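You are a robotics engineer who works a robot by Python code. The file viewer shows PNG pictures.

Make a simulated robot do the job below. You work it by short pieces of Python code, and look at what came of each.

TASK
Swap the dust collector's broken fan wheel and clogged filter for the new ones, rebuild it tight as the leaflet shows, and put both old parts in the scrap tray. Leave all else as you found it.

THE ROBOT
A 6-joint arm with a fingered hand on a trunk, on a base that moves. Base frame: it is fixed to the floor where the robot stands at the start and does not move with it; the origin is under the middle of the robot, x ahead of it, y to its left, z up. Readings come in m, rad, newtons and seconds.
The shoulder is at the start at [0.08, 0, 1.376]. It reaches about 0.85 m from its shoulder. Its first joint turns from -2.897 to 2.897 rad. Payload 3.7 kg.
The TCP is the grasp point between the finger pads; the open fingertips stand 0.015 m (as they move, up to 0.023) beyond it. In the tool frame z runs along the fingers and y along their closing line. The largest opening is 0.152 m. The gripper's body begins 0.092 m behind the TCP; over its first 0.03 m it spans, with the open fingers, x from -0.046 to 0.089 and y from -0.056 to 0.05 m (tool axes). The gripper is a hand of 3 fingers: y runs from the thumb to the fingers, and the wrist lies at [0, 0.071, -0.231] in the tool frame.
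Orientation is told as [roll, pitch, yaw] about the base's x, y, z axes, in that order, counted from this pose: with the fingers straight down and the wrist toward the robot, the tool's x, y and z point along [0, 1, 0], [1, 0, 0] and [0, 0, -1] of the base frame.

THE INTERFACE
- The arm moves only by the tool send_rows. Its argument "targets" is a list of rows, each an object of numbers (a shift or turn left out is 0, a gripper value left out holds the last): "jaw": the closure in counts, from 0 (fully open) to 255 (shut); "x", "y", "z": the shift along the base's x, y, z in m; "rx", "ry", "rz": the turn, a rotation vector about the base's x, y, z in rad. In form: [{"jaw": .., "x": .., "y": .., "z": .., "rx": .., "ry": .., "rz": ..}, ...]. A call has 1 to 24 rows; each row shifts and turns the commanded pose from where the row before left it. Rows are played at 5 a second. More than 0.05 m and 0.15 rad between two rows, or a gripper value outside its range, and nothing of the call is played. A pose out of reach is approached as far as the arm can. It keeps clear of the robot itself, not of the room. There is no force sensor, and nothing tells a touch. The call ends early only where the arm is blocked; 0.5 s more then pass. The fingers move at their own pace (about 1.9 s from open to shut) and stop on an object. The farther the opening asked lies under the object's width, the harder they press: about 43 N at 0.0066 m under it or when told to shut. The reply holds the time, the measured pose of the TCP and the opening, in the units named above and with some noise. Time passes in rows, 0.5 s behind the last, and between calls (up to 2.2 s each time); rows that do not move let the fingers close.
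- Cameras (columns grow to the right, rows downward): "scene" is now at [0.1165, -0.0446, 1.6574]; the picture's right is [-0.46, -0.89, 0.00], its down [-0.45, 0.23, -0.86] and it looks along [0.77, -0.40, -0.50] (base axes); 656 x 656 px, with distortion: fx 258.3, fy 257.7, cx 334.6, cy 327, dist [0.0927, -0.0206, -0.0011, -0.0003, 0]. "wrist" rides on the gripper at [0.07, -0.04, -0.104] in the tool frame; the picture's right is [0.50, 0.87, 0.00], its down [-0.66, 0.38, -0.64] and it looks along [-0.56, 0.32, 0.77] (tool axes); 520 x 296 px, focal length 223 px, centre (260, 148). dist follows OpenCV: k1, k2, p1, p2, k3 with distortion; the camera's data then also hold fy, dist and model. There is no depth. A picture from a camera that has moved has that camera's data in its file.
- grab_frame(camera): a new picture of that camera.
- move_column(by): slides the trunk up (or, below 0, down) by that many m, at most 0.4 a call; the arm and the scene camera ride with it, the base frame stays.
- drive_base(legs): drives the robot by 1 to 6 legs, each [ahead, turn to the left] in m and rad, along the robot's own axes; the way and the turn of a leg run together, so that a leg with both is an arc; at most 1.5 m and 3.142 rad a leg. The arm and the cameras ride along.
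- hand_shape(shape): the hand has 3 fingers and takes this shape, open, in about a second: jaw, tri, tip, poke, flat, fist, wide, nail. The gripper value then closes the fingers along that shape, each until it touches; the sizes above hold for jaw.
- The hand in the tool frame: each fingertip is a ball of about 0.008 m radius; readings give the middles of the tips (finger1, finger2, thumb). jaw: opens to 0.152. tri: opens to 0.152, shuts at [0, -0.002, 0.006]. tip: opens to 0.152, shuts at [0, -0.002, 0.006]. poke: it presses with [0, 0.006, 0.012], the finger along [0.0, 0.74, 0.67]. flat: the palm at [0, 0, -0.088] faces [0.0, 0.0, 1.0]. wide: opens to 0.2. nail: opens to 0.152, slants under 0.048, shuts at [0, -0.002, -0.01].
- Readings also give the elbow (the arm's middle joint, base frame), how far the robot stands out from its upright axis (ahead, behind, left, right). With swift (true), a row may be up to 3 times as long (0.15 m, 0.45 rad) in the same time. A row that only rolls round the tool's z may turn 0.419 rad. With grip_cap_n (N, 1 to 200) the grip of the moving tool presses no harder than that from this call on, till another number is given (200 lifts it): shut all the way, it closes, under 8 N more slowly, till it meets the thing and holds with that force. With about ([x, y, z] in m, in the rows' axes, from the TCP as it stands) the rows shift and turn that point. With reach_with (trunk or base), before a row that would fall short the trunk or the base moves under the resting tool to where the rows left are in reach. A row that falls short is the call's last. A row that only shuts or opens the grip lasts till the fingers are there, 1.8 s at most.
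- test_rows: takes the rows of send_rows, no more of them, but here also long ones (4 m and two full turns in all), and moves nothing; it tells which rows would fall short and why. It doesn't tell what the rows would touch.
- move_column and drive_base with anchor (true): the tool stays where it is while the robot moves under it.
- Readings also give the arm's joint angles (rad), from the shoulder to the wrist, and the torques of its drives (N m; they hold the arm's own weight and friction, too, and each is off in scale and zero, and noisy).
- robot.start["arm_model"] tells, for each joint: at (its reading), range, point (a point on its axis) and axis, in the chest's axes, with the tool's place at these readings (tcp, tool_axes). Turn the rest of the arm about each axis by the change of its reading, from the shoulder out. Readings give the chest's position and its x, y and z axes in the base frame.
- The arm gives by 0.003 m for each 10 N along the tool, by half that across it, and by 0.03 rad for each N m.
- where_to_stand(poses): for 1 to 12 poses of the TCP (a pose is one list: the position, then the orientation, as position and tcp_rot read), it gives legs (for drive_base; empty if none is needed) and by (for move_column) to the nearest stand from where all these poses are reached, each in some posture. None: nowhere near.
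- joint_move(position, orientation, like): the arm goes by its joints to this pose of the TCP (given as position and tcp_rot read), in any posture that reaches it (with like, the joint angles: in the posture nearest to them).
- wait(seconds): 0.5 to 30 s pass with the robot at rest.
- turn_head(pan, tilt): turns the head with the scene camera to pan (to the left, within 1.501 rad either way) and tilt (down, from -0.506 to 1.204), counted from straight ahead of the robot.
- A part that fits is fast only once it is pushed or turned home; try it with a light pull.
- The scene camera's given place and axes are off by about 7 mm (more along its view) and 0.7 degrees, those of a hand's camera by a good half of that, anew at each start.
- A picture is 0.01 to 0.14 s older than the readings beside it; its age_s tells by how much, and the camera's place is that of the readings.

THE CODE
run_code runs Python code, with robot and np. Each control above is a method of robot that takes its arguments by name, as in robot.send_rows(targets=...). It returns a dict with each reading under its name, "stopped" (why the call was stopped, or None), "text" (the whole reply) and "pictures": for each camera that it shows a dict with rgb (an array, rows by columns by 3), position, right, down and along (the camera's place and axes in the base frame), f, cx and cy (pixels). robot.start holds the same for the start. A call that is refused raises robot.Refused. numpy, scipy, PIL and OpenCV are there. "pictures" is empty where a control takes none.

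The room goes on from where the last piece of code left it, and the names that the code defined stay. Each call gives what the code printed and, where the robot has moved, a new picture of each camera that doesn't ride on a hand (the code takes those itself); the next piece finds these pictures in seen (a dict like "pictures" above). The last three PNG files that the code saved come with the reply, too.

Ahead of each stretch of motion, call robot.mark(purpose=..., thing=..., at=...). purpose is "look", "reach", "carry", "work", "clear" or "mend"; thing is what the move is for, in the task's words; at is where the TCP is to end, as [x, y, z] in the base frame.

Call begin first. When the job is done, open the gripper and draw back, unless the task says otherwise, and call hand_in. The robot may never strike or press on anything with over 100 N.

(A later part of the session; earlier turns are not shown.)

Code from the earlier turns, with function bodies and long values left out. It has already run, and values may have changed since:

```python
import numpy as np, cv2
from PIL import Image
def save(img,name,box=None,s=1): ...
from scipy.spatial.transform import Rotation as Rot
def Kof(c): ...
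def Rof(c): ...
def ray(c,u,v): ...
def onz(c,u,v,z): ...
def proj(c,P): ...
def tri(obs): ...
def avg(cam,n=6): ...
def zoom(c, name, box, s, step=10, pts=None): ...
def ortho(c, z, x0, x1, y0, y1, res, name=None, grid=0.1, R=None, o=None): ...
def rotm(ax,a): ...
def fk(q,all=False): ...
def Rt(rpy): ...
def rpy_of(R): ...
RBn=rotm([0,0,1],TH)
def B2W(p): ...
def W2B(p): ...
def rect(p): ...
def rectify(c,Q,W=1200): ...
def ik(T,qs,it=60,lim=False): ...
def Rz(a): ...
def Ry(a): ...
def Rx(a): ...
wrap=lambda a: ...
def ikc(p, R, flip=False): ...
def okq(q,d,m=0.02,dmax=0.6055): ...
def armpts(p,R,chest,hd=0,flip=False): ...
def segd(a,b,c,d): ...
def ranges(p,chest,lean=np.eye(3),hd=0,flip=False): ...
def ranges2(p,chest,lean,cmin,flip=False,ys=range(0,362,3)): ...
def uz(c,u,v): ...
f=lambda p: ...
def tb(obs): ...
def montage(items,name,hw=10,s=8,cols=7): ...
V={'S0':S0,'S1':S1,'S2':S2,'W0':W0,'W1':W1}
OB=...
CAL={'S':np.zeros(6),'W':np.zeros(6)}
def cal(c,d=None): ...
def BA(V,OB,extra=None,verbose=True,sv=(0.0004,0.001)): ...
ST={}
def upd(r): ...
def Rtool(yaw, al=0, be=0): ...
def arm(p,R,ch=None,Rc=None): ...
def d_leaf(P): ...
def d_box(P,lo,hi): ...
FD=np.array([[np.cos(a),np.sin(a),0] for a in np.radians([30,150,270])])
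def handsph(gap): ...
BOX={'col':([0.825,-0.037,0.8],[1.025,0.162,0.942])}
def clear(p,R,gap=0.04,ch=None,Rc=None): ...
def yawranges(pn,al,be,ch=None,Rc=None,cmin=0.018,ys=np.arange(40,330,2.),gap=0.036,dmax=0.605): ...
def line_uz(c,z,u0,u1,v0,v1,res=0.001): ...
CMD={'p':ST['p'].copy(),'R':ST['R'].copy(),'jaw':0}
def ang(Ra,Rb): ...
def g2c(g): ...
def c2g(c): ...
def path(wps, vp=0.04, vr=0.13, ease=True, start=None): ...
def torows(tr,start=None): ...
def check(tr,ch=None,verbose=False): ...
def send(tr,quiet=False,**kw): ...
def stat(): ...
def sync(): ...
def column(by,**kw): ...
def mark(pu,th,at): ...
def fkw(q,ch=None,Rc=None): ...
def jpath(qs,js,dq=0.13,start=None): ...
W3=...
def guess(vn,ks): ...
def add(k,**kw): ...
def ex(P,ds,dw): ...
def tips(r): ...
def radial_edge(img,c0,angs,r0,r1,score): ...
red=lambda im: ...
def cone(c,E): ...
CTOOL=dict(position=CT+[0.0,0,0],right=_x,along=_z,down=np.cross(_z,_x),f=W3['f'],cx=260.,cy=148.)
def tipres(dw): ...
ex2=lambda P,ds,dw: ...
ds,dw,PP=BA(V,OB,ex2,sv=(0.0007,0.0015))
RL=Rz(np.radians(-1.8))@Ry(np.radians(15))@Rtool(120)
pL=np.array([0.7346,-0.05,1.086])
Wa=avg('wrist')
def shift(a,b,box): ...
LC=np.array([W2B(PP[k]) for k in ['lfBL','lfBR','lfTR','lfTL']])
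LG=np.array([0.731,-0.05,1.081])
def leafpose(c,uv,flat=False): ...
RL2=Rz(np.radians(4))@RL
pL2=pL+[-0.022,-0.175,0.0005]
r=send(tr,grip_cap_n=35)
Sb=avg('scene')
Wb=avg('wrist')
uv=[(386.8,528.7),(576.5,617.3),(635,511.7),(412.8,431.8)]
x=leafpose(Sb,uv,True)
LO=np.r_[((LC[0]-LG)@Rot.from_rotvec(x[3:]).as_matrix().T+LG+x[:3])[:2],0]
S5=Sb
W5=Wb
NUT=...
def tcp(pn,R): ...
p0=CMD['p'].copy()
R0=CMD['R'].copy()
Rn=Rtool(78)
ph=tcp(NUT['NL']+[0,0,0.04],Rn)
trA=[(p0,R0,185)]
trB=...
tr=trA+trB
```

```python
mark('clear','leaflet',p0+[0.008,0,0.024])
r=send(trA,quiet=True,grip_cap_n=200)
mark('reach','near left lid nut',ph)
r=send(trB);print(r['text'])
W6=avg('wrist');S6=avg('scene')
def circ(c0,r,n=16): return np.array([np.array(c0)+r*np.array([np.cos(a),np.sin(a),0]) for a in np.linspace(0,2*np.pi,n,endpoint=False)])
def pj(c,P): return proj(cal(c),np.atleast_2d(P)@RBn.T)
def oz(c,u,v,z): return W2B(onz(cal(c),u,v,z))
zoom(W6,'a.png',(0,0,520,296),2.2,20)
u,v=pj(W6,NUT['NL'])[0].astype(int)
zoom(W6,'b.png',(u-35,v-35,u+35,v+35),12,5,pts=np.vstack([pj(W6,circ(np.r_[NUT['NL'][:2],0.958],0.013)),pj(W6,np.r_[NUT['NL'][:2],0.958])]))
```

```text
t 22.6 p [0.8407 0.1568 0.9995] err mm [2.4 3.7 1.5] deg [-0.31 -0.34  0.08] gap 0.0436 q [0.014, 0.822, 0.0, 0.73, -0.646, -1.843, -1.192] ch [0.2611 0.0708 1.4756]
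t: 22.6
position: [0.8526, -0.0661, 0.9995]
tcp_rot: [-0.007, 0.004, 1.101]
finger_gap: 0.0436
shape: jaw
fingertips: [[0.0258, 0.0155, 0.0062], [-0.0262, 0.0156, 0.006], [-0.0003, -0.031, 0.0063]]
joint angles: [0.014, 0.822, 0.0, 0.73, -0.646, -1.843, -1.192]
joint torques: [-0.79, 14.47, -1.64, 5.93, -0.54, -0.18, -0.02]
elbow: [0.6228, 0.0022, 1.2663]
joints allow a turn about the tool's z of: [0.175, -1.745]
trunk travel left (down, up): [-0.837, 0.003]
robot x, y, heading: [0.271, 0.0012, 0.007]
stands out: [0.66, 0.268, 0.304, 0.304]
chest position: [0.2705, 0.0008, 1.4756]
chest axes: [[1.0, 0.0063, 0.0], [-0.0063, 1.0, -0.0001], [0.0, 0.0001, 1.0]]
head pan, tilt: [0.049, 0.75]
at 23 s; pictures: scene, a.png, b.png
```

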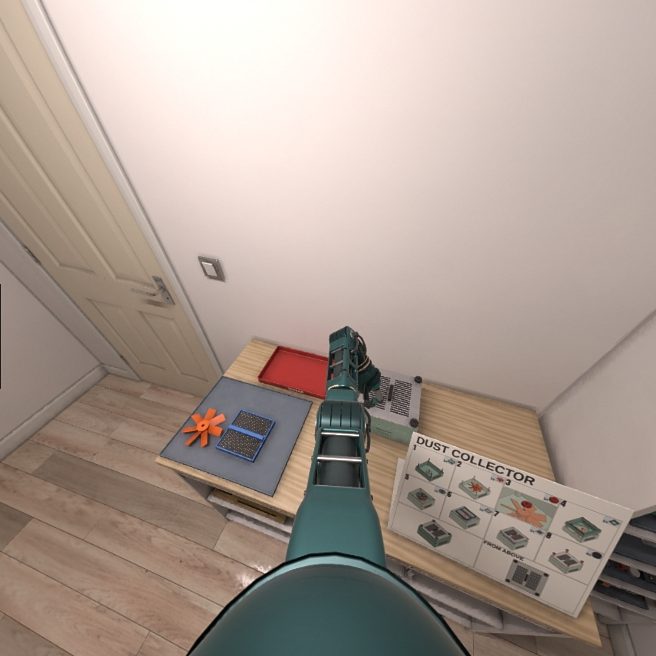

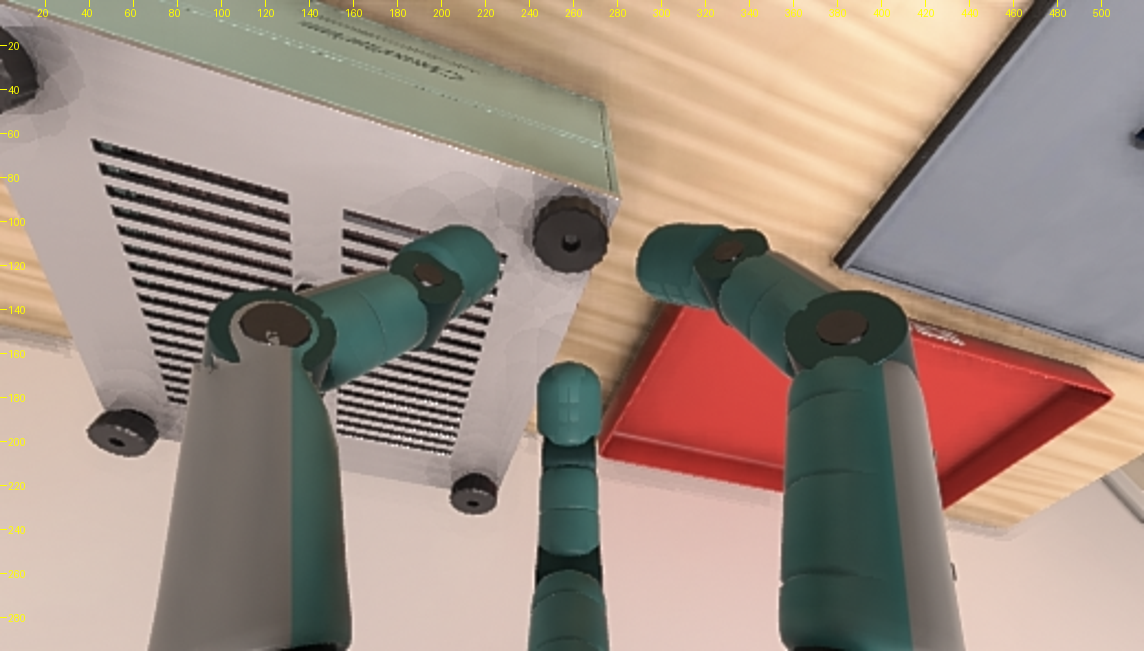

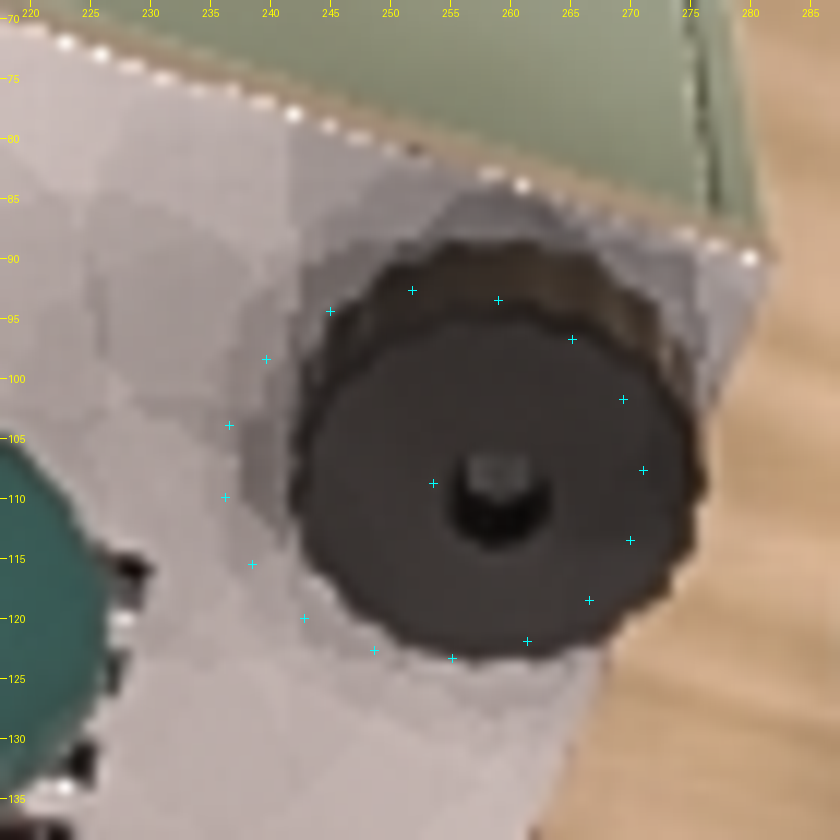

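```python
V.update(W5=W5,W6=W6,Wa=Wa,S5=S5,S6=S6)
it=[]
for vn,ks in [('W6',['NL','FL','FR']),('W5',['NL']),('Wa',['FR','FL']),('W3',['FL']),('W2',['NL','NR','FR'])]:
    for k in ks: it.append((k+' '+vn,V[vn],*pj(V[vn],np.r_[NUT[k][:2],0.958])[0]))
it+=[('NR W5',W5,*pj(W5,np.r_[NUT['NR'][:2],0.958])[0])]+guess('W6',['colT','colB','matBR','trBR'])+guess('W5',['matBR','colB'])+guess('Wa',['matBR','matFR','trBR'])
montage(it,'a.png',hw=14,s=7,cols=6)
```

```text
at 23 s; pictures: a.png
```

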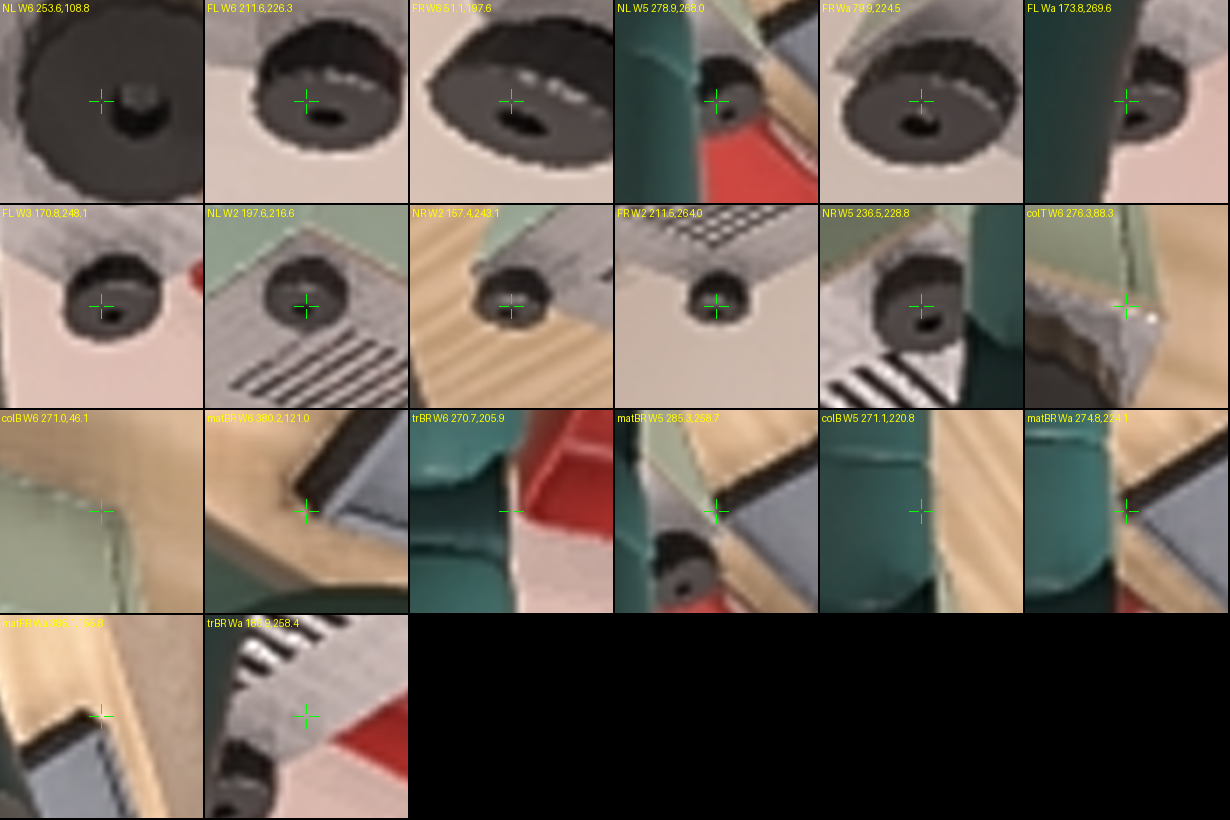

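```python
def rel(it_,dx,dy,s=7): return (round(it_[2]+dx/s,2),round(it_[3]+dy/s,2))
D_={i[0]:i for i in it}
OB['nNL'].update(W6=(259.0,109.9),W5=rel(D_['NL W5'],10,12))
OB['nFL']={'W6':rel(D_['FL W6'],21,15),'Wa':rel(D_['FL Wa'],9,17),'W3':rel(D_['FL W3'],10,8)}
OB['nFR']={'W6':rel(D_['FR W6'],9,22),'Wa':rel(D_['FR Wa'],-2,22),'W2':rel(D_['FR W2'],0,2)}
OB['nNR']={'W2':rel(D_['NR W2'],1,3),'W5':rel(D_['NR W5'],6,16)}
add('colT',W6=(281.5,89.3));add('colB',W6=(274.3,46.0));add('matBR',W6=rel(D_['matBR W6'],17,6));add('trBR',W6=rel(D_['trBR W6'],11,7),Wa=rel(D_['trBR Wa'],21,25));add('matFR',Wa=rel(D_['matFR Wa'],-2,10))
def ex(P,ds,dw):
    a=np.array([P['matFR'][2]-P['matBR'][2],P['colB'][2]-P['lfBase'][2],P['lfBL'][2]-P['lfBR'][2],P['lfTL'][2]-P['lfTR'][2],P['fiFR'][2]-P['fiBR'][2],P['colB'][0]-P['colT'][0],P['colB'][1]-P['colT'][1],P['lfBL'][2]-P['lfBase'][2]])/0.0012
    b=np.r_[P['bFL']+[0,0,.006]-P['nFL'],P['bFR']+[0,0,.006]-P['nFR']]/0.001
    c=np.array([P[k][2]-P['nNL'][2] for k in ['nNR','nFL','nFR']])/0.0003
    n=lambda a,b:np.linalg.norm(P['n'+a]-P['n'+b])
    d=np.array([n('NL','NR')-n('FL','FR'),n('NL','FL')-n('NR','FR'),n('NL','FR')-n('NR','FL')])/0.0003
    return np.r_[a,b,c,d]
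ds,dw,PP=BA(V,OB,ex2,sv=(0.0005,0.0015));CAL['S'],CAL['W']=ds,dw
print(np.round(tipres(dw),2))
for k in ['NL','NR','FL','FR']: print(k,np.round(W2B(PP['n'+k]),4))
zt=W2B(PP['nNL'])[2]
print(oz(W6,259,109.9,zt),np.linalg.norm(oz(W6,241.7,109,zt)-oz(W6,276.3,109,zt)))
c0=oz(W6,259,109.9,zt)
for h in [0.008,0.01,0.012,0.014,0.016]: print(h,pj(W6,circ(c0-[0,0,h],0.013,64))[:,1].min())
```

```text
S [ 0.0013 -0.0026  0.0071 -0.      0.0132  0.001 ] [0.0028 0.0024 0.0021 0.0025 0.0027 0.0024]
W [ 0.0014 -0.0051 -0.0069 -0.0015  0.0028  0.0001] [0.0004 0.0006 0.0008 0.002  0.0016 0.0019]
matFR [0.5488 0.343  0.8409] sd [0.0008 0.0009 0.0011] maxerr 0.3
matBR [0.8672 0.3456 0.8423] sd [0.0008 0.0008 0.0011] maxerr 0.9
lfBL [0.5962 0.1851 0.8349] sd [0.001  0.0011 0.0015] maxerr 0.5
lfBase [0.7851 0.1813 0.8351] sd [0.0009 0.0016 0.0014] maxerr 0.4
lfBR [ 0.584  -0.2325  0.8351] sd [0.0015 0.0017 0.0018] maxerr 0.3
lfTR [ 0.7314 -0.2346  1.0962] sd [0.0017 0.0017 0.0015] maxerr 0.3
lfTL [0.7436 0.1827 1.0965] sd [0.0009 0.0011 0.0011] maxerr 0.5
trBR [1.0782 0.2594 0.8611] sd [0.0013 0.0009 0.0015] maxerr 2.3
trFR [0.8974 0.256  0.8613] sd [0.0017 0.0022 0.0021] maxerr 0.3
fiFR [0.6111 0.4434 0.8525] sd [0.0007 0.0008 0.0012] maxerr 0.8
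fiBR [0.751  0.44   0.8531] sd [0.0008 0.0009 0.0015] maxerr 0.4
colB [0.8229 0.1691 0.8358] sd [0.0007 0.0008 0.0013] maxerr 0.4
colT [0.8232 0.1698 0.944 ] sd [0.0006 0.0006 0.001 ] maxerr 0.1
bFL [1.0091 0.1558 0.9542] sd [0.0012 0.001  0.0013] maxerr 0.1
bFR [ 1.0085 -0.0157  0.9539] sd [0.0012 0.0012 0.0013] maxerr 0.3
nNL [0.8367 0.1563 0.9602] sd [0.0006 0.0006 0.0009] maxerr 1.3
nFL [1.0091 0.156  0.9602] sd [0.0009 0.0007 0.001 ] maxerr 0.1
nFR [ 1.0088 -0.0165  0.9602] sd [0.0009 0.0009 0.001 ] maxerr 0.4
nNR [ 0.8364 -0.0162  0.9602] sd [0.0007 0.0008 0.001 ] maxerr 0.3
[ 0.24  0.14 -0.12 -0.62 -0.09 -0.41 -0.08  0.11]
NL [0.8367 0.1563 0.9602]
NR [ 0.8364 -0.0162  0.9602]
FL [1.0091 0.156  0.9602]
FR [ 1.0088 -0.0165  0.9602]
[0.83655695 0.15672859 0.96021159] 0.02533996404739292
0.008 88.52674209183168
0.01 87.31400934025612
0.012 86.12374515637981
0.014 84.95533085131677
0.016 83.80817024433875
at 23 s; pictures: none, as the robot has not moved
```

```python
NUT={k:np.r_[W2B(PP['n'+k])[:2],0.956] for k in ['NL','NR','FL','FR']};NUT['NL'][1]+=0.0002
BOX['col']=([0.823,-0.03,0.8],[1.0225,0.17,0.944])
sync()
Rn=Rtool(76);pg=tcp(NUT['NL'],Rn)
mark('reach','near left lid nut',pg)
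r=send(path([(pg,Rn,190)],vp=0.014));print(r['fingertips'])
W7=avg('wrist',3)
r=send([(pg,Rn,255)]);print(r['fingertips'],r['joint torques'])
W8=avg('wrist',3)
Image.fromarray(np.vstack([W7['rgb'][60:220,140:380],W8['rgb'][60:220,140:380]])).resize((960,1280),Image.BICUBIC).save('a.png')
```

```text
t 23.8 p [0.8374 0.155  0.9613] err mm [ 0.7 -1.5 -0.7] deg [0.31 0.04 0.08] gap 0.0382 q [0.021, 0.888, 0.0, 0.449, -0.604, -1.688, -1.045] ch [0.261  0.0707 1.4756]
[[0.0232, 0.013, 0.0057], [-0.023, 0.0129, 0.0062], [-0.0004, -0.027, 0.0065]]
t 25.3 p [0.8373 0.1522 0.9653] err mm [ 0.7 -4.3  3.3] deg [ 0.13  0.03 -0.09] gap 0.0104 q [0.021, 0.883, 0.0, 0.469, -0.607, -1.7, -1.051] ch [0.2591 0.0694 1.4751]
[[0.019, 0.011, 0.0051], [-0.0163, 0.01, 0.0089], [0.0005, -0.0172, 0.0097]] [-2.46, 12.38, -1.78, 4.72, 0.53, 0.43, -0.02]
at 25 s; pictures: scene, a.png
```

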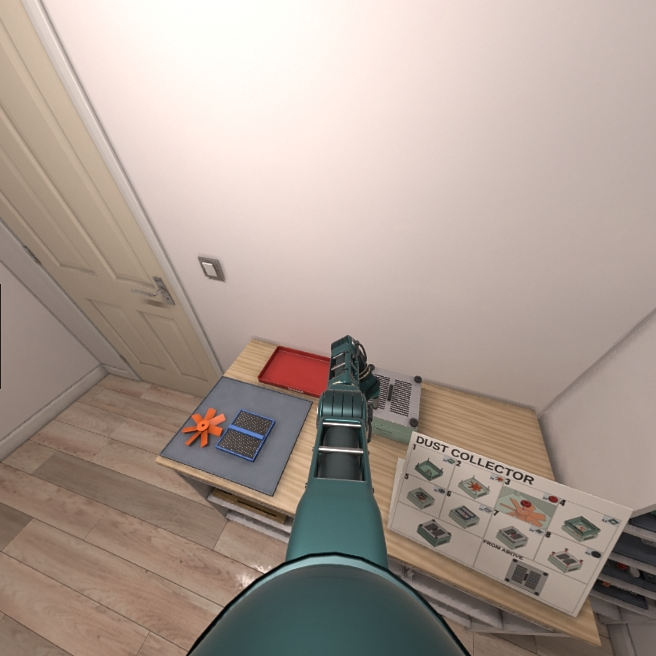

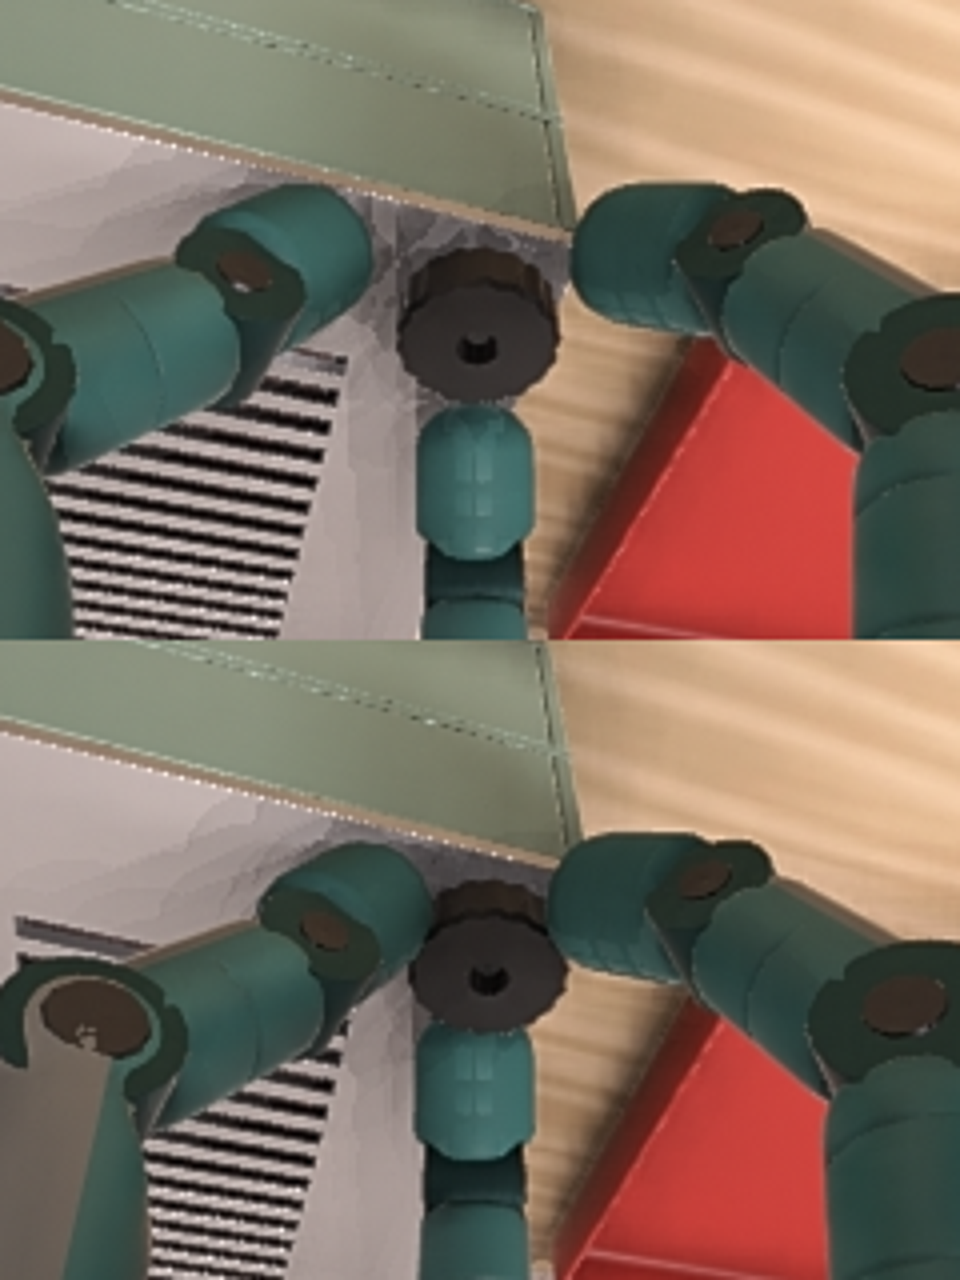

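```python
S8=avg('scene',4)
def hole(c,P,hw=5):
    u,v=pj(c,P)[0];return u,v
for c,(u,v),(cu,cv_) in [(W7,(259.1,146.6),(283.2,118)),(W8,(261.6,144.2),(285.7,116))]:
    print(oz(c,u,v,0.9602),oz(c,cu,cv_,0.944))
montage([('',W7,259.1,146.6),('',W8,261.6,144.2),('',W7,283.2,118),('',W8,285.7,116)],'a.png',hw=12,s=10,cols=4)
print('collector',shift(S6,S8,(385,370,428,440)),'leaflet',shift(S6,S8,(462,470,580,580)),'wheel',shift(S6,S8,(180,405,280,465)))
print(ST['r']['text'])
```

```text
[0.8368869  0.15723739 0.9602    ] [0.82228544 0.16940028 0.944     ]
[0.83644705 0.15652358 0.9602    ] [0.8217985  0.16885547 0.944     ]
collector (array([-0.29, -0.34], dtype=float32), 0.954) leaflet (array([-0.63, -0.72], dtype=float32), 0.996) wheel (array([ 0.05, -0.16], dtype=float32), 0.983)
t: 25.3
position: [0.8482, -0.0697, 0.9653]
tcp_rot: [0.001, -0.002, 1.063]
finger_gap: 0.0104
shape: jaw
fingertips: [[0.019, 0.011, 0.0051], [-0.0163, 0.01, 0.0089], [0.0005, -0.0172, 0.0097]]
joint angles: [0.021, 0.883, 0.0, 0.469, -0.607, -1.7, -1.051]
joint torques: [-2.46, 12.38, -1.78, 4.72, 0.53, 0.43, -0.02]
elbow: [0.6364, -0.0042, 1.2865]
joints allow a turn about the tool's z of: [0.0, -1.745]
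trunk travel left (down, up): [-0.837, 0.003]
robot x, y, heading: [0.271, 0.0012, 0.005]
stands out: [0.662, 0.268, 0.304, 0.304]
chest position: [0.2682, 0.0, 1.4751]
chest axes: [[1.0, 0.0061, 0.0011], [-0.0061, 1.0, 0.0004], [-0.0011, -0.0004, 1.0]]
head pan, tilt: [0.049, 0.75]
at 25 s; pictures: a.png
```

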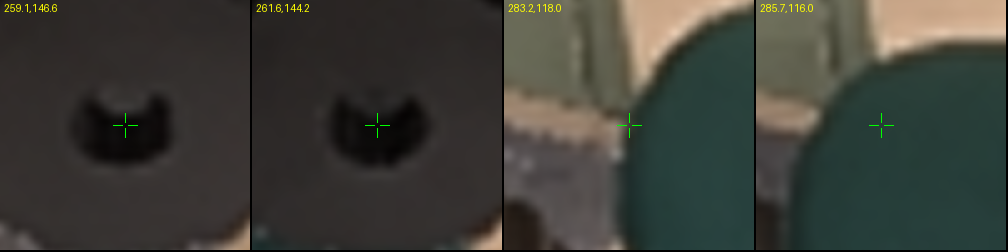

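```python
NUT['NL'][:2]=[0.8367,0.1566]
def arc(pn,y0,y1,al=0,be=0,jaw=255,step=0.14,dz=0,ease=True,j0=None):
    n=int(np.ceil(abs(np.radians(y1-y0))/step-1e-6))+(1 if ease else 0);w=np.ones(n)
    if ease: w[0]=w[-1]=.5
    t=np.cumsum(w)/w.sum();out=[]
    for s in t:
        R=Rtool(y0+(y1-y0)*s,al,be);out.append((tcp(np.array(pn)+[0,0,dz*s],R),R,jaw))
    return out
mark('work','near left lid nut: unscrew',pg)
tr=arc(NUT['NL'],76,176,dz=0.0005);check(tr)
r=send(tr,grip_cap_n=20);print(r['fingertips'],r['joint torques'])
W9=avg('wrist',3);S9=avg('scene',3)
zoom(W9,'a.png',(130,50,390,220),4,10,pts=pj(W9,np.r_[NUT['NL'][:2],0.9602]))
print('collector',shift(S6,S9,(400,372,428,440)),'leaflet',shift(S6,S9,(462,470,580,580)))
```

```text
rows 14 bad [] d 0.519..0.601 maxdq 0.17 {'armleaf': (0.131, 13), 'handleaf': (0.081, 5), 'wall': (0.204, 13), 'table': (0.114, 0), 'col': (0.003, 0)}
t 28.4 p [0.8441 0.1526 0.9658] err mm [ 7.4 -4.   3.3] deg [-0.39 -0.66 -0.69] gap 0.0002 q [0.11, 0.428, 0.0, 1.34, -0.182, -1.079, -2.876] ch [0.2618 0.0693 1.4757]
[[0.0077, 0.0051, 0.0067], [-0.0067, 0.0042, 0.0077], [0.0004, 0.0007, 0.003]] [-2.3, 3.31, -1.77, 2.58, 0.7, -1.95, -0.1]
collector (array([-5.52,  1.52], dtype=float32), 0.749) leaflet (array([-0.1 ,  0.44], dtype=float32), 0.966)
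at 29 s; pictures: scene, a.png
```

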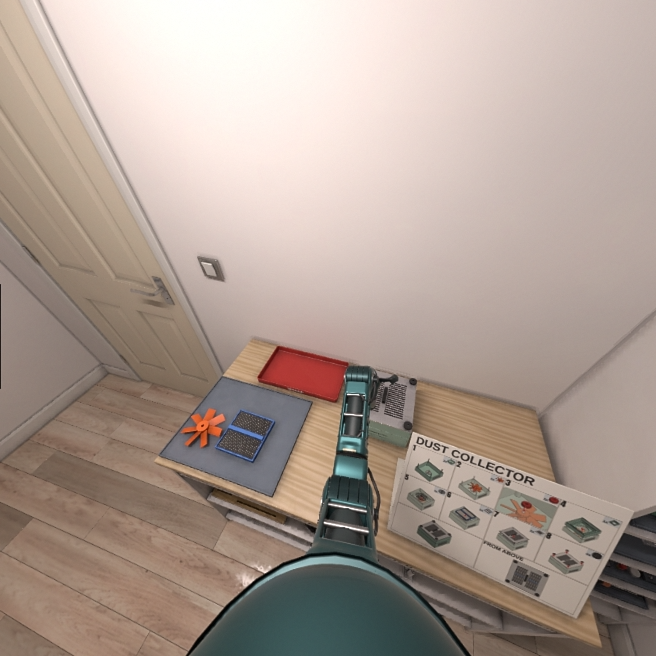

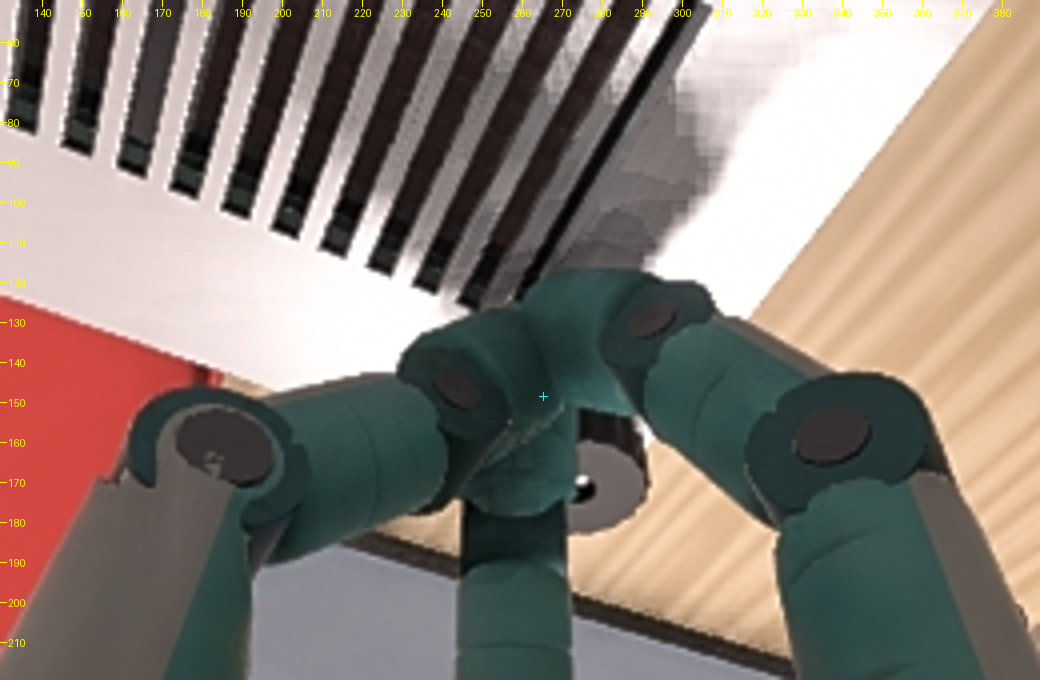

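```python
print(ST['r']['text'])
W9=avg('wrist',6);S9=avg('scene',8)
zoom(W9,'a.png',(0,0,520,296),2.2,20)
zoom(S9,'b.png',(320,345,440,465),8,10)
zoom(S5,'c.png',(320,345,440,465),8,10)
```

```text
t: 28.4
position: [0.8548, -0.0711, 0.9658]
tcp_rot: [0.006, 0.012, 2.798]
finger_gap: 0.0002
shape: jaw
fingertips: [[0.0077, 0.0051, 0.0067], [-0.0067, 0.0042, 0.0077], [0.0004, 0.0007, 0.003]]
joint angles: [0.11, 0.428, 0.0, 1.34, -0.182, -1.079, -2.876]
joint torques: [-2.3, 3.31, -1.77, 2.58, 0.7, -1.95, -0.1]
elbow: [0.5216, -0.0173, 1.1786]
joints allow a turn about the tool's z of: [1.745, 0.0]
trunk travel left (down, up): [-0.837, 0.003]
robot x, y, heading: [0.2711, 0.0012, 0.007]
stands out: [0.636, 0.268, 0.304, 0.304]
chest position: [0.2708, -0.0008, 1.4757]
chest axes: [[1.0, 0.0064, -0.0014], [-0.0064, 1.0, 0.0008], [0.0014, -0.0008, 1.0]]
head pan, tilt: [0.049, 0.75]
at 29 s; pictures: a.png, b.png, c.png
```

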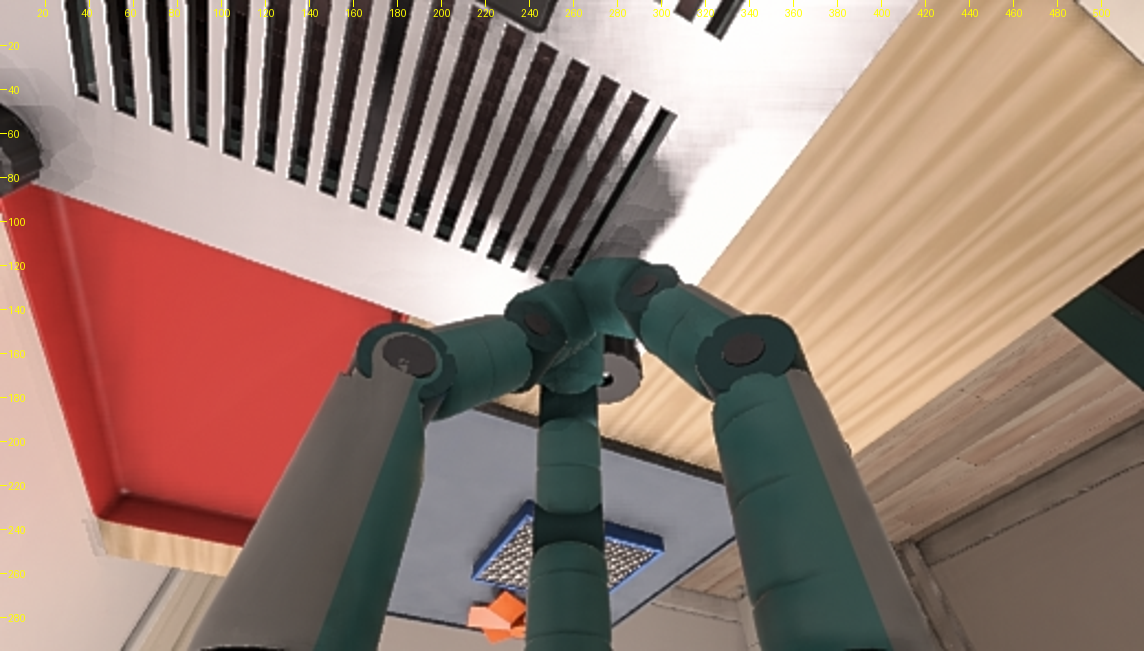

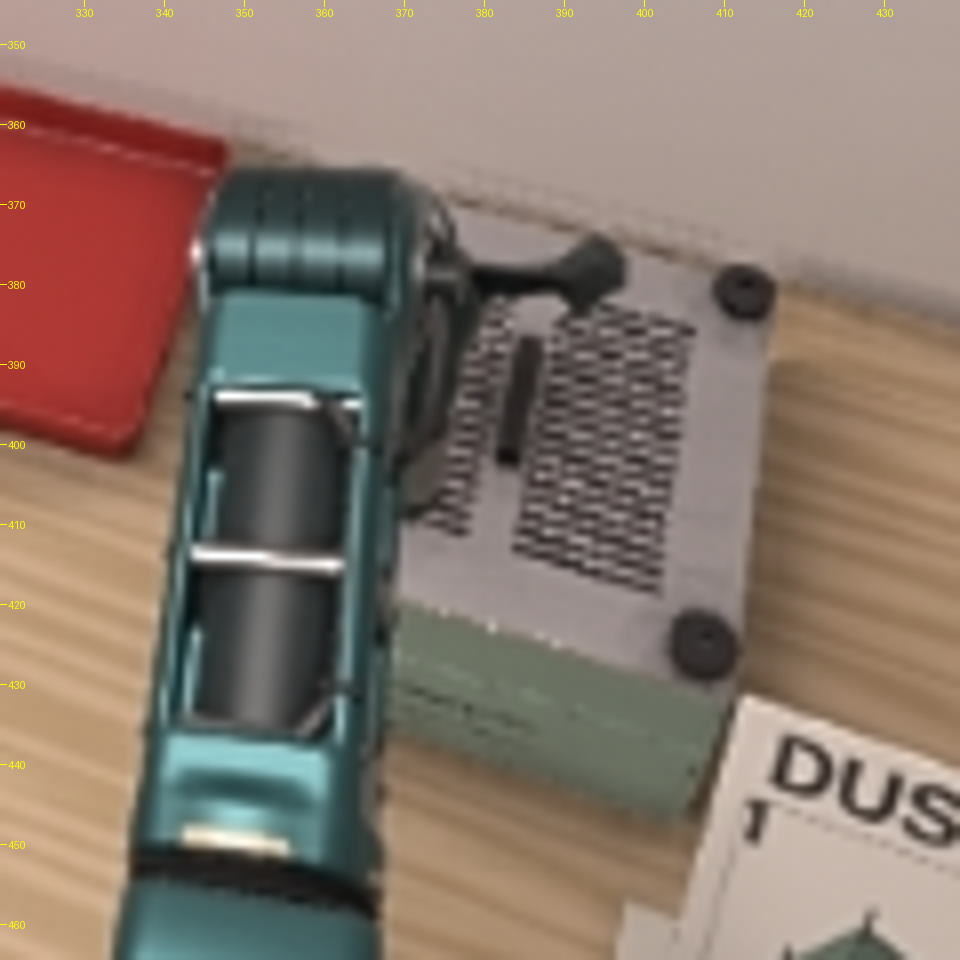

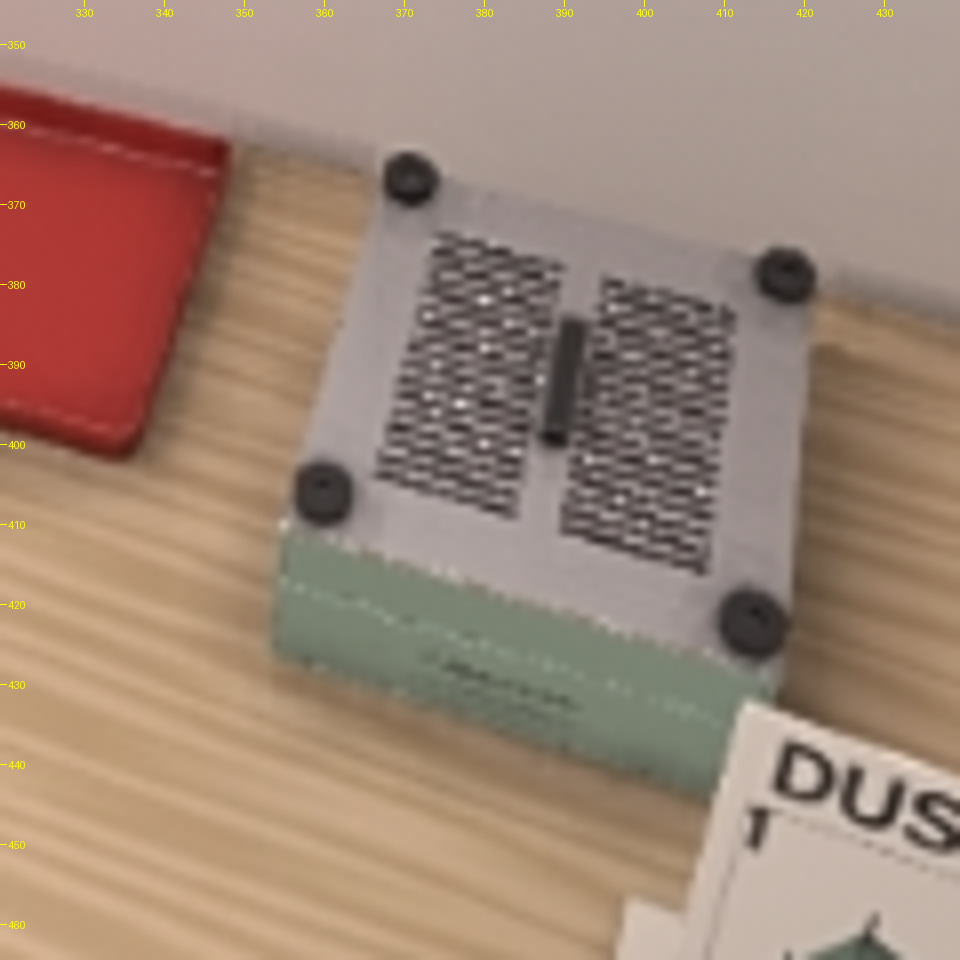

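```python
ct=cal(CTOOL)
def onplane(c,u,v,n,d): r=ray(c,u,v);p=c['position'];return p+r*(d-p@n)/(r@n)
n1=np.array([0.5,-0.866,0])
for nm,pts_ in [('open',[(414.5,88),(429.5,147.5)]),('44',[(329.5,113.5),(381.5,148)]),('25',[(316.5,119.8),(366,151)]),('0',[(292.5,129),(337.5,158)])]:
    print(nm,[np.round([onplane(ct,u,v,n1,0.0095)@FD[0],onplane(ct,u,v,n1,0.0095)[2]],4) for u,v in pts_])
print(oz(W9,275,171.5,0.9602))
for a,b in [((417.6,379),(412.5,381)),((413.5,422.3),(407.4,425))]: print(oz(S5,*a,0.954),oz(S9,*b,0.954))
for u,v in [(391,384.5),(388.8,398.3)]: print([np.round(oz(S5,u,v,z),4) for z in (0.958,0.962,0.966)])
zoom(W5,'a.png',(170,215,260,296),10,5)
zoom(W3,'b.png',(140,160,230,250),10,5)
```

```text
open [array([ 0.0809, -0.0188]), array([ 0.0698, -0.0506])]
44 [array([ 0.0464, -0.0106]), array([ 0.0577, -0.0437])]
25 [array([ 0.0396, -0.011 ]), array([ 0.0527, -0.0424])]
0 [array([ 0.0266, -0.0097]), array([ 0.0423, -0.0406])]
[0.82100967 0.17245279 0.9602    ]
[ 1.00739967 -0.01503337  0.954     ] [0.99322954 0.00109673 0.954     ]
[ 0.83621976 -0.01430873  0.954     ] [0.82201483 0.0024322  0.954     ]
[array([0.9507, 0.0722, 0.958 ]), array([0.9477, 0.0723, 0.962 ]), array([0.9448, 0.0725, 0.966 ])]
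[array([0.8934, 0.0713, 0.958 ]), array([0.8908, 0.0715, 0.962 ]), array([0.8881, 0.0716, 0.966 ])]
at 29 s; pictures: a.png, b.png
```

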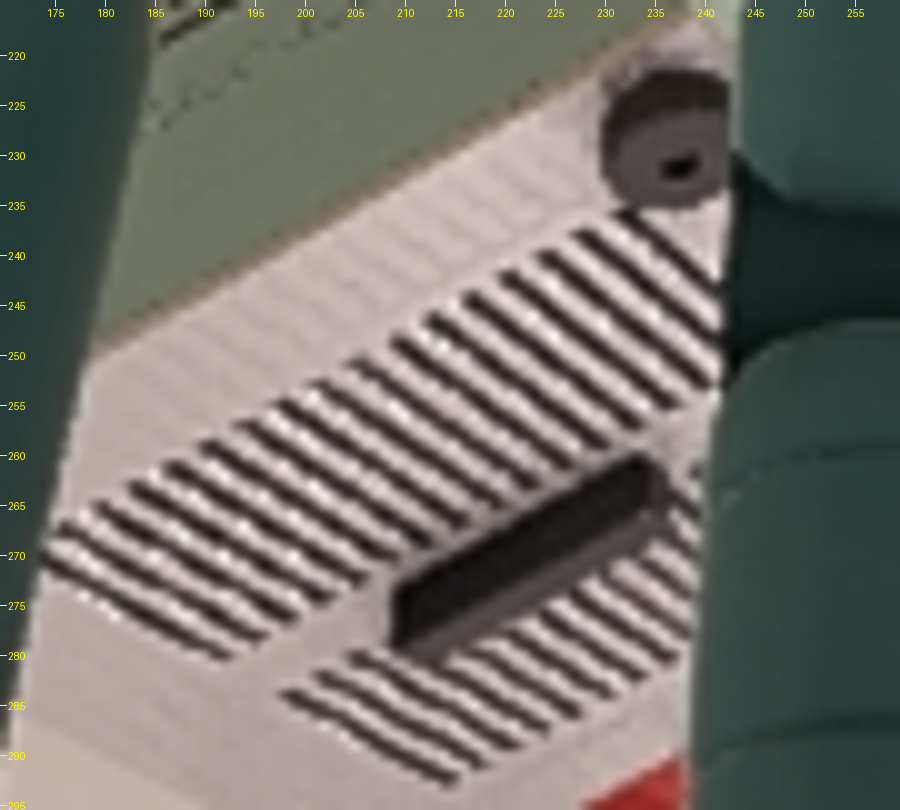

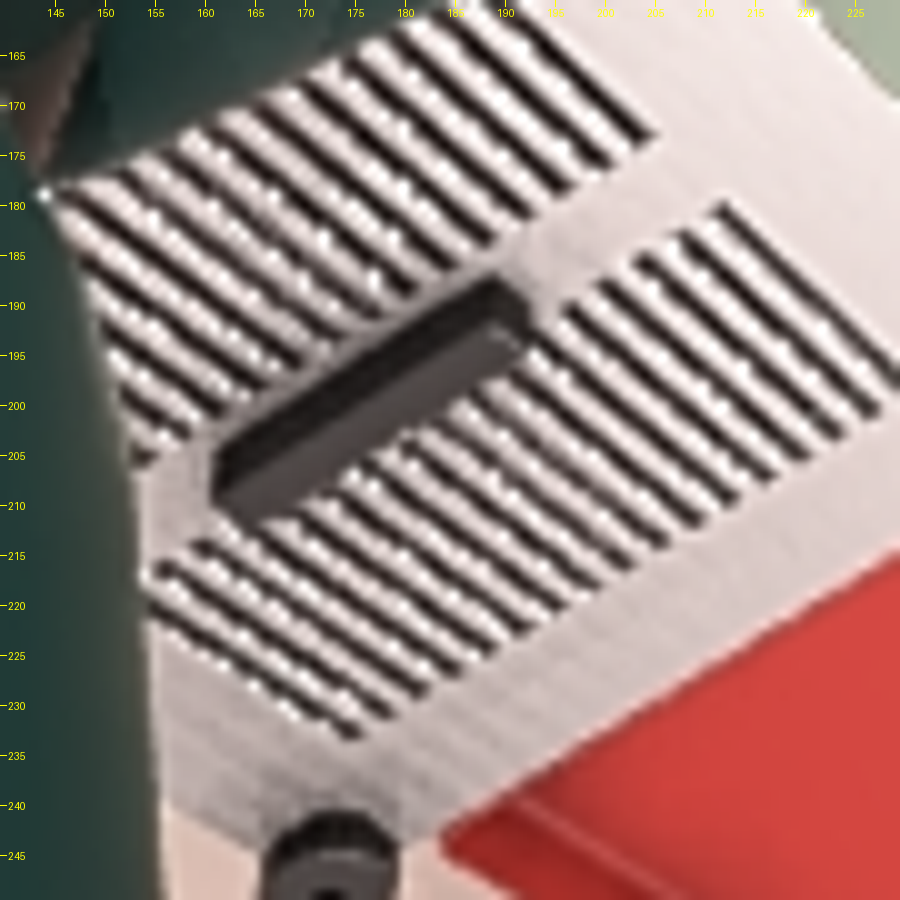

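```python
print([np.round(oz(W3,u,v,0.944),4) for u,v in [(189,186.7),(161,204.5)]])
for z in [0.958,0.962,0.966]: print(z,[np.round(oz(W3,u,v,z)[:2],4) for u,v in [(188.3,191.3),(160.7,209.3),(193,194.3),(165,212.3)]])
def handsph(gap):
    r=gap/2+0.008;S=[];rd=np.interp(r,[.008,.021,.03,.084],[.0266,.0396,.0464,.081]);zd=np.interp(r,[.008,.03,.084],[-.0097,-.0106,-.0188]);rm=np.interp(r,[.008,.021,.03,.084],[.0423,.0527,.0577,.07]);zm=np.interp(r,[.008,.03,.084],[-.0406,-.0437,-.0506])
    for d in FD:
        S+=[np.r_[d*r+[0,0,0.006],0.0085],np.r_[d*(r+rd)/2+[0,0,(0.006+zd)/2],0.0095],np.r_[d*rd+[0,0,zd],0.011],np.r_[d*(rd+rm)/2+[0,0,(zd+zm)/2],0.011],np.r_[d*rm+[0,0,zm],0.013],np.r_[d*(rm+0.035)/2+[0,0,-0.07],0.014]]
    S+=[[0,0,-0.125,0.052],[0.073,-0.042,-0.112,0.024],[0.05,-0.028,-0.125,0.02],[0,0.005,-0.153,0.045],[0,0.038,-0.192,0.04],[0,0.0707,-0.2306,0.045]]
    return np.array(S,float)
bx=BOX.pop('col')
for chv,C in [(0.0707,(0.76,0.23)),(0.0707,(0.72,0.23)),(0.30,(0.73,0.23))]:
  print('base v',chv,'centre',C)
  for cz in [1.30,1.38,1.43,1.475]:
    ch=np.array([0.261,chv,cz])
    o={nm:yawranges(np.array([C[0]+a*.08625,C[1]+b*.08625,z]),0,0,ch=ch,ys=np.arange(20,215,3.),cmin=0.015) for nm,a,b,z in [('NL',-1,1,.956),('NR',-1,-1,.956),('FL',1,1,.956),('FR',1,-1,.956),('hub',0,0,.885)]}
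    o['park']=yawranges(np.array([C[0]+0.215,0.11,0.85]),0,0,ch=ch,ys=np.arange(20,215,3.),cmin=0.015)
    print(' ',cz,{k:[x[:2] for x in v][:1] for k,v in o.items()})
BOX['col']=bx
```

```text
[array([0.8948, 0.0674, 0.944 ]), array([0.9544, 0.0668, 0.944 ])]
0.958 [array([0.8937, 0.0651]), array([0.9513, 0.0655]), array([0.8926, 0.0752]), array([0.9515, 0.0753])]
0.962 [array([0.8913, 0.0624]), array([0.9481, 0.0628]), array([0.8901, 0.0724]), array([0.9482, 0.0725])]
0.966 [array([0.8889, 0.0598]), array([0.9449, 0.0601]), array([0.8877, 0.0696]), array([0.945 , 0.0697])]
base v 0.0707 centre (0.76, 0.23)
  1.3 {'NL': [(167, 197)], 'NR': [(173, 173)], 'FL': [(104, 191)], 'FR': [(107, 173)], 'hub': [(119, 185)], 'park': []}
  1.38 {'NL': [(140, 203)], 'NR': [(125, 176)], 'FL': [(104, 194)], 'FR': [(83, 176)], 'hub': [(95, 188)], 'park': []}
  1.43 {'NL': [(125, 203)], 'NR': [(110, 179)], 'FL': [(119, 194)], 'FR': [(59, 176)], 'hub': [(68, 188)], 'park': []}
  1.475 {'NL': [(113, 203)], 'NR': [(98, 179)], 'FL': [(137, 194)], 'FR': [(80, 176)], 'hub': [(71, 191)], 'park': []}
base v 0.0707 centre (0.72, 0.23)
  1.3 {'NL': [(182, 200)], 'NR': [], 'FL': [(125, 194)], 'FR': [(119, 173)], 'hub': [(128, 188)], 'park': [(122, 173)]}
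  1.38 {'NL': [(149, 206)], 'NR': [(128, 179)], 'FL': [(98, 194)], 'FR': [(98, 176)], 'hub': [(104, 191)], 'park': [(167, 176)]}
  1.43 {'NL': [(134, 206)], 'NR': [(113, 179)], 'FL': [(89, 197)], 'FR': [(83, 176)], 'hub': [(89, 191)], 'park': []}
  1.475 {'NL': [(122, 209)], 'NR': [(101, 182)], 'FL': [(107, 197)], 'FR': [(35, 38)], 'hub': [(53, 191)], 'park': []}
base v 0.3 centre (0.73, 0.23)
  1.3 {'NL': [], 'NR': [(125, 134)], 'FL': [(110, 167)], 'FR': [(80, 146)], 'hub': [(95, 155)], 'park': []}
  1.38 {'NL': [(119, 167)], 'NR': [(83, 137)], 'FL': [(89, 167)], 'FR': [(59, 149)], 'hub': [(74, 158)], 'park': []}
  1.43 {'NL': [(104, 170)], 'NR': [(68, 140)], 'FL': [(74, 170)], 'FR': [(32, 149)], 'hub': [(56, 158)], 'park': []}
  1.475 {'NL': [(92, 170)], 'NR': [(56, 140)], 'FL': [(41, 170)], 'FR': [(53, 152)], 'hub': [(26, 158)], 'park': []}
at 29 s; pictures: none, as the robot has not moved
```

```python
CC=np.array([0.9075,0.086]);BOX['col']=([CC[0]-.1,CC[1]-.1,0.8],[CC[0]+.1,CC[1]+.1,0.944])
p0=CMD['p'].copy();R0=CMD['R'].copy();Rh=Rtool(150)
ph=np.array([CC[0],CC[1]-0.0045,0.9595+0.028])
mark('mend','near left lid nut: lift off after the slip',p0+[0,0,0.02])
tr=path([(p0+[0.003,-0.002,0.02],R0,255)],vp=0.012)
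tr2=path([([0.87,0.12,0.995],Rtool(163),215),(ph,Rh,190)],vp=0.03,start=tr[-1]);check(tr+tr2)
r=send(tr);mark('reach','dust collector (lid rib)',ph);r=send(tr2,grip_cap_n=200)
W10=avg('wrist',4)
zoom(W10,'a.png',(0,0,520,296),2.2,20)
def rib(c,z=0.958,yaw=0): return np.array([np.r_[c,z]+Rz(yaw)@[a*.029,b*.005,0] for a,b in [(-1,-1),(-1,1),(1,1),(1,-1)]])
zoom(W10,'b.png',(190,70,330,170),8,10,pts=pj(W10,rib(CC)))
```

```text
rows 8 bad [] d 0.509..0.570 maxdq 0.15 {'armleaf': (0.116, 7), 'handleaf': (0.111, 5), 'wall': (0.131, 7), 'table': (0.12, 0), 'col': (0.009, 0)}
t 29.7 p [0.8395 0.1529 0.9815] err mm [-0.2 -1.7 -1. ] deg [-0.36 -0.15 -0.29] gap 0.0002 q [0.115, 0.429, 0.0, 1.398, -0.168, -1.148, -2.901] ch [0.2596 0.0707 1.4744]
t 31.2 p [0.9086 0.0757 0.9835] err mm [ 1.1 -5.8 -4. ] deg [-0.01  0.67 -0.12] gap 0.0379 q [0.227, 0.71, 0.0, 0.906, -0.408, -1.049, -2.475] ch [0.2605 0.0704 1.4761]
at 31 s; pictures: scene, a.png, b.png
```

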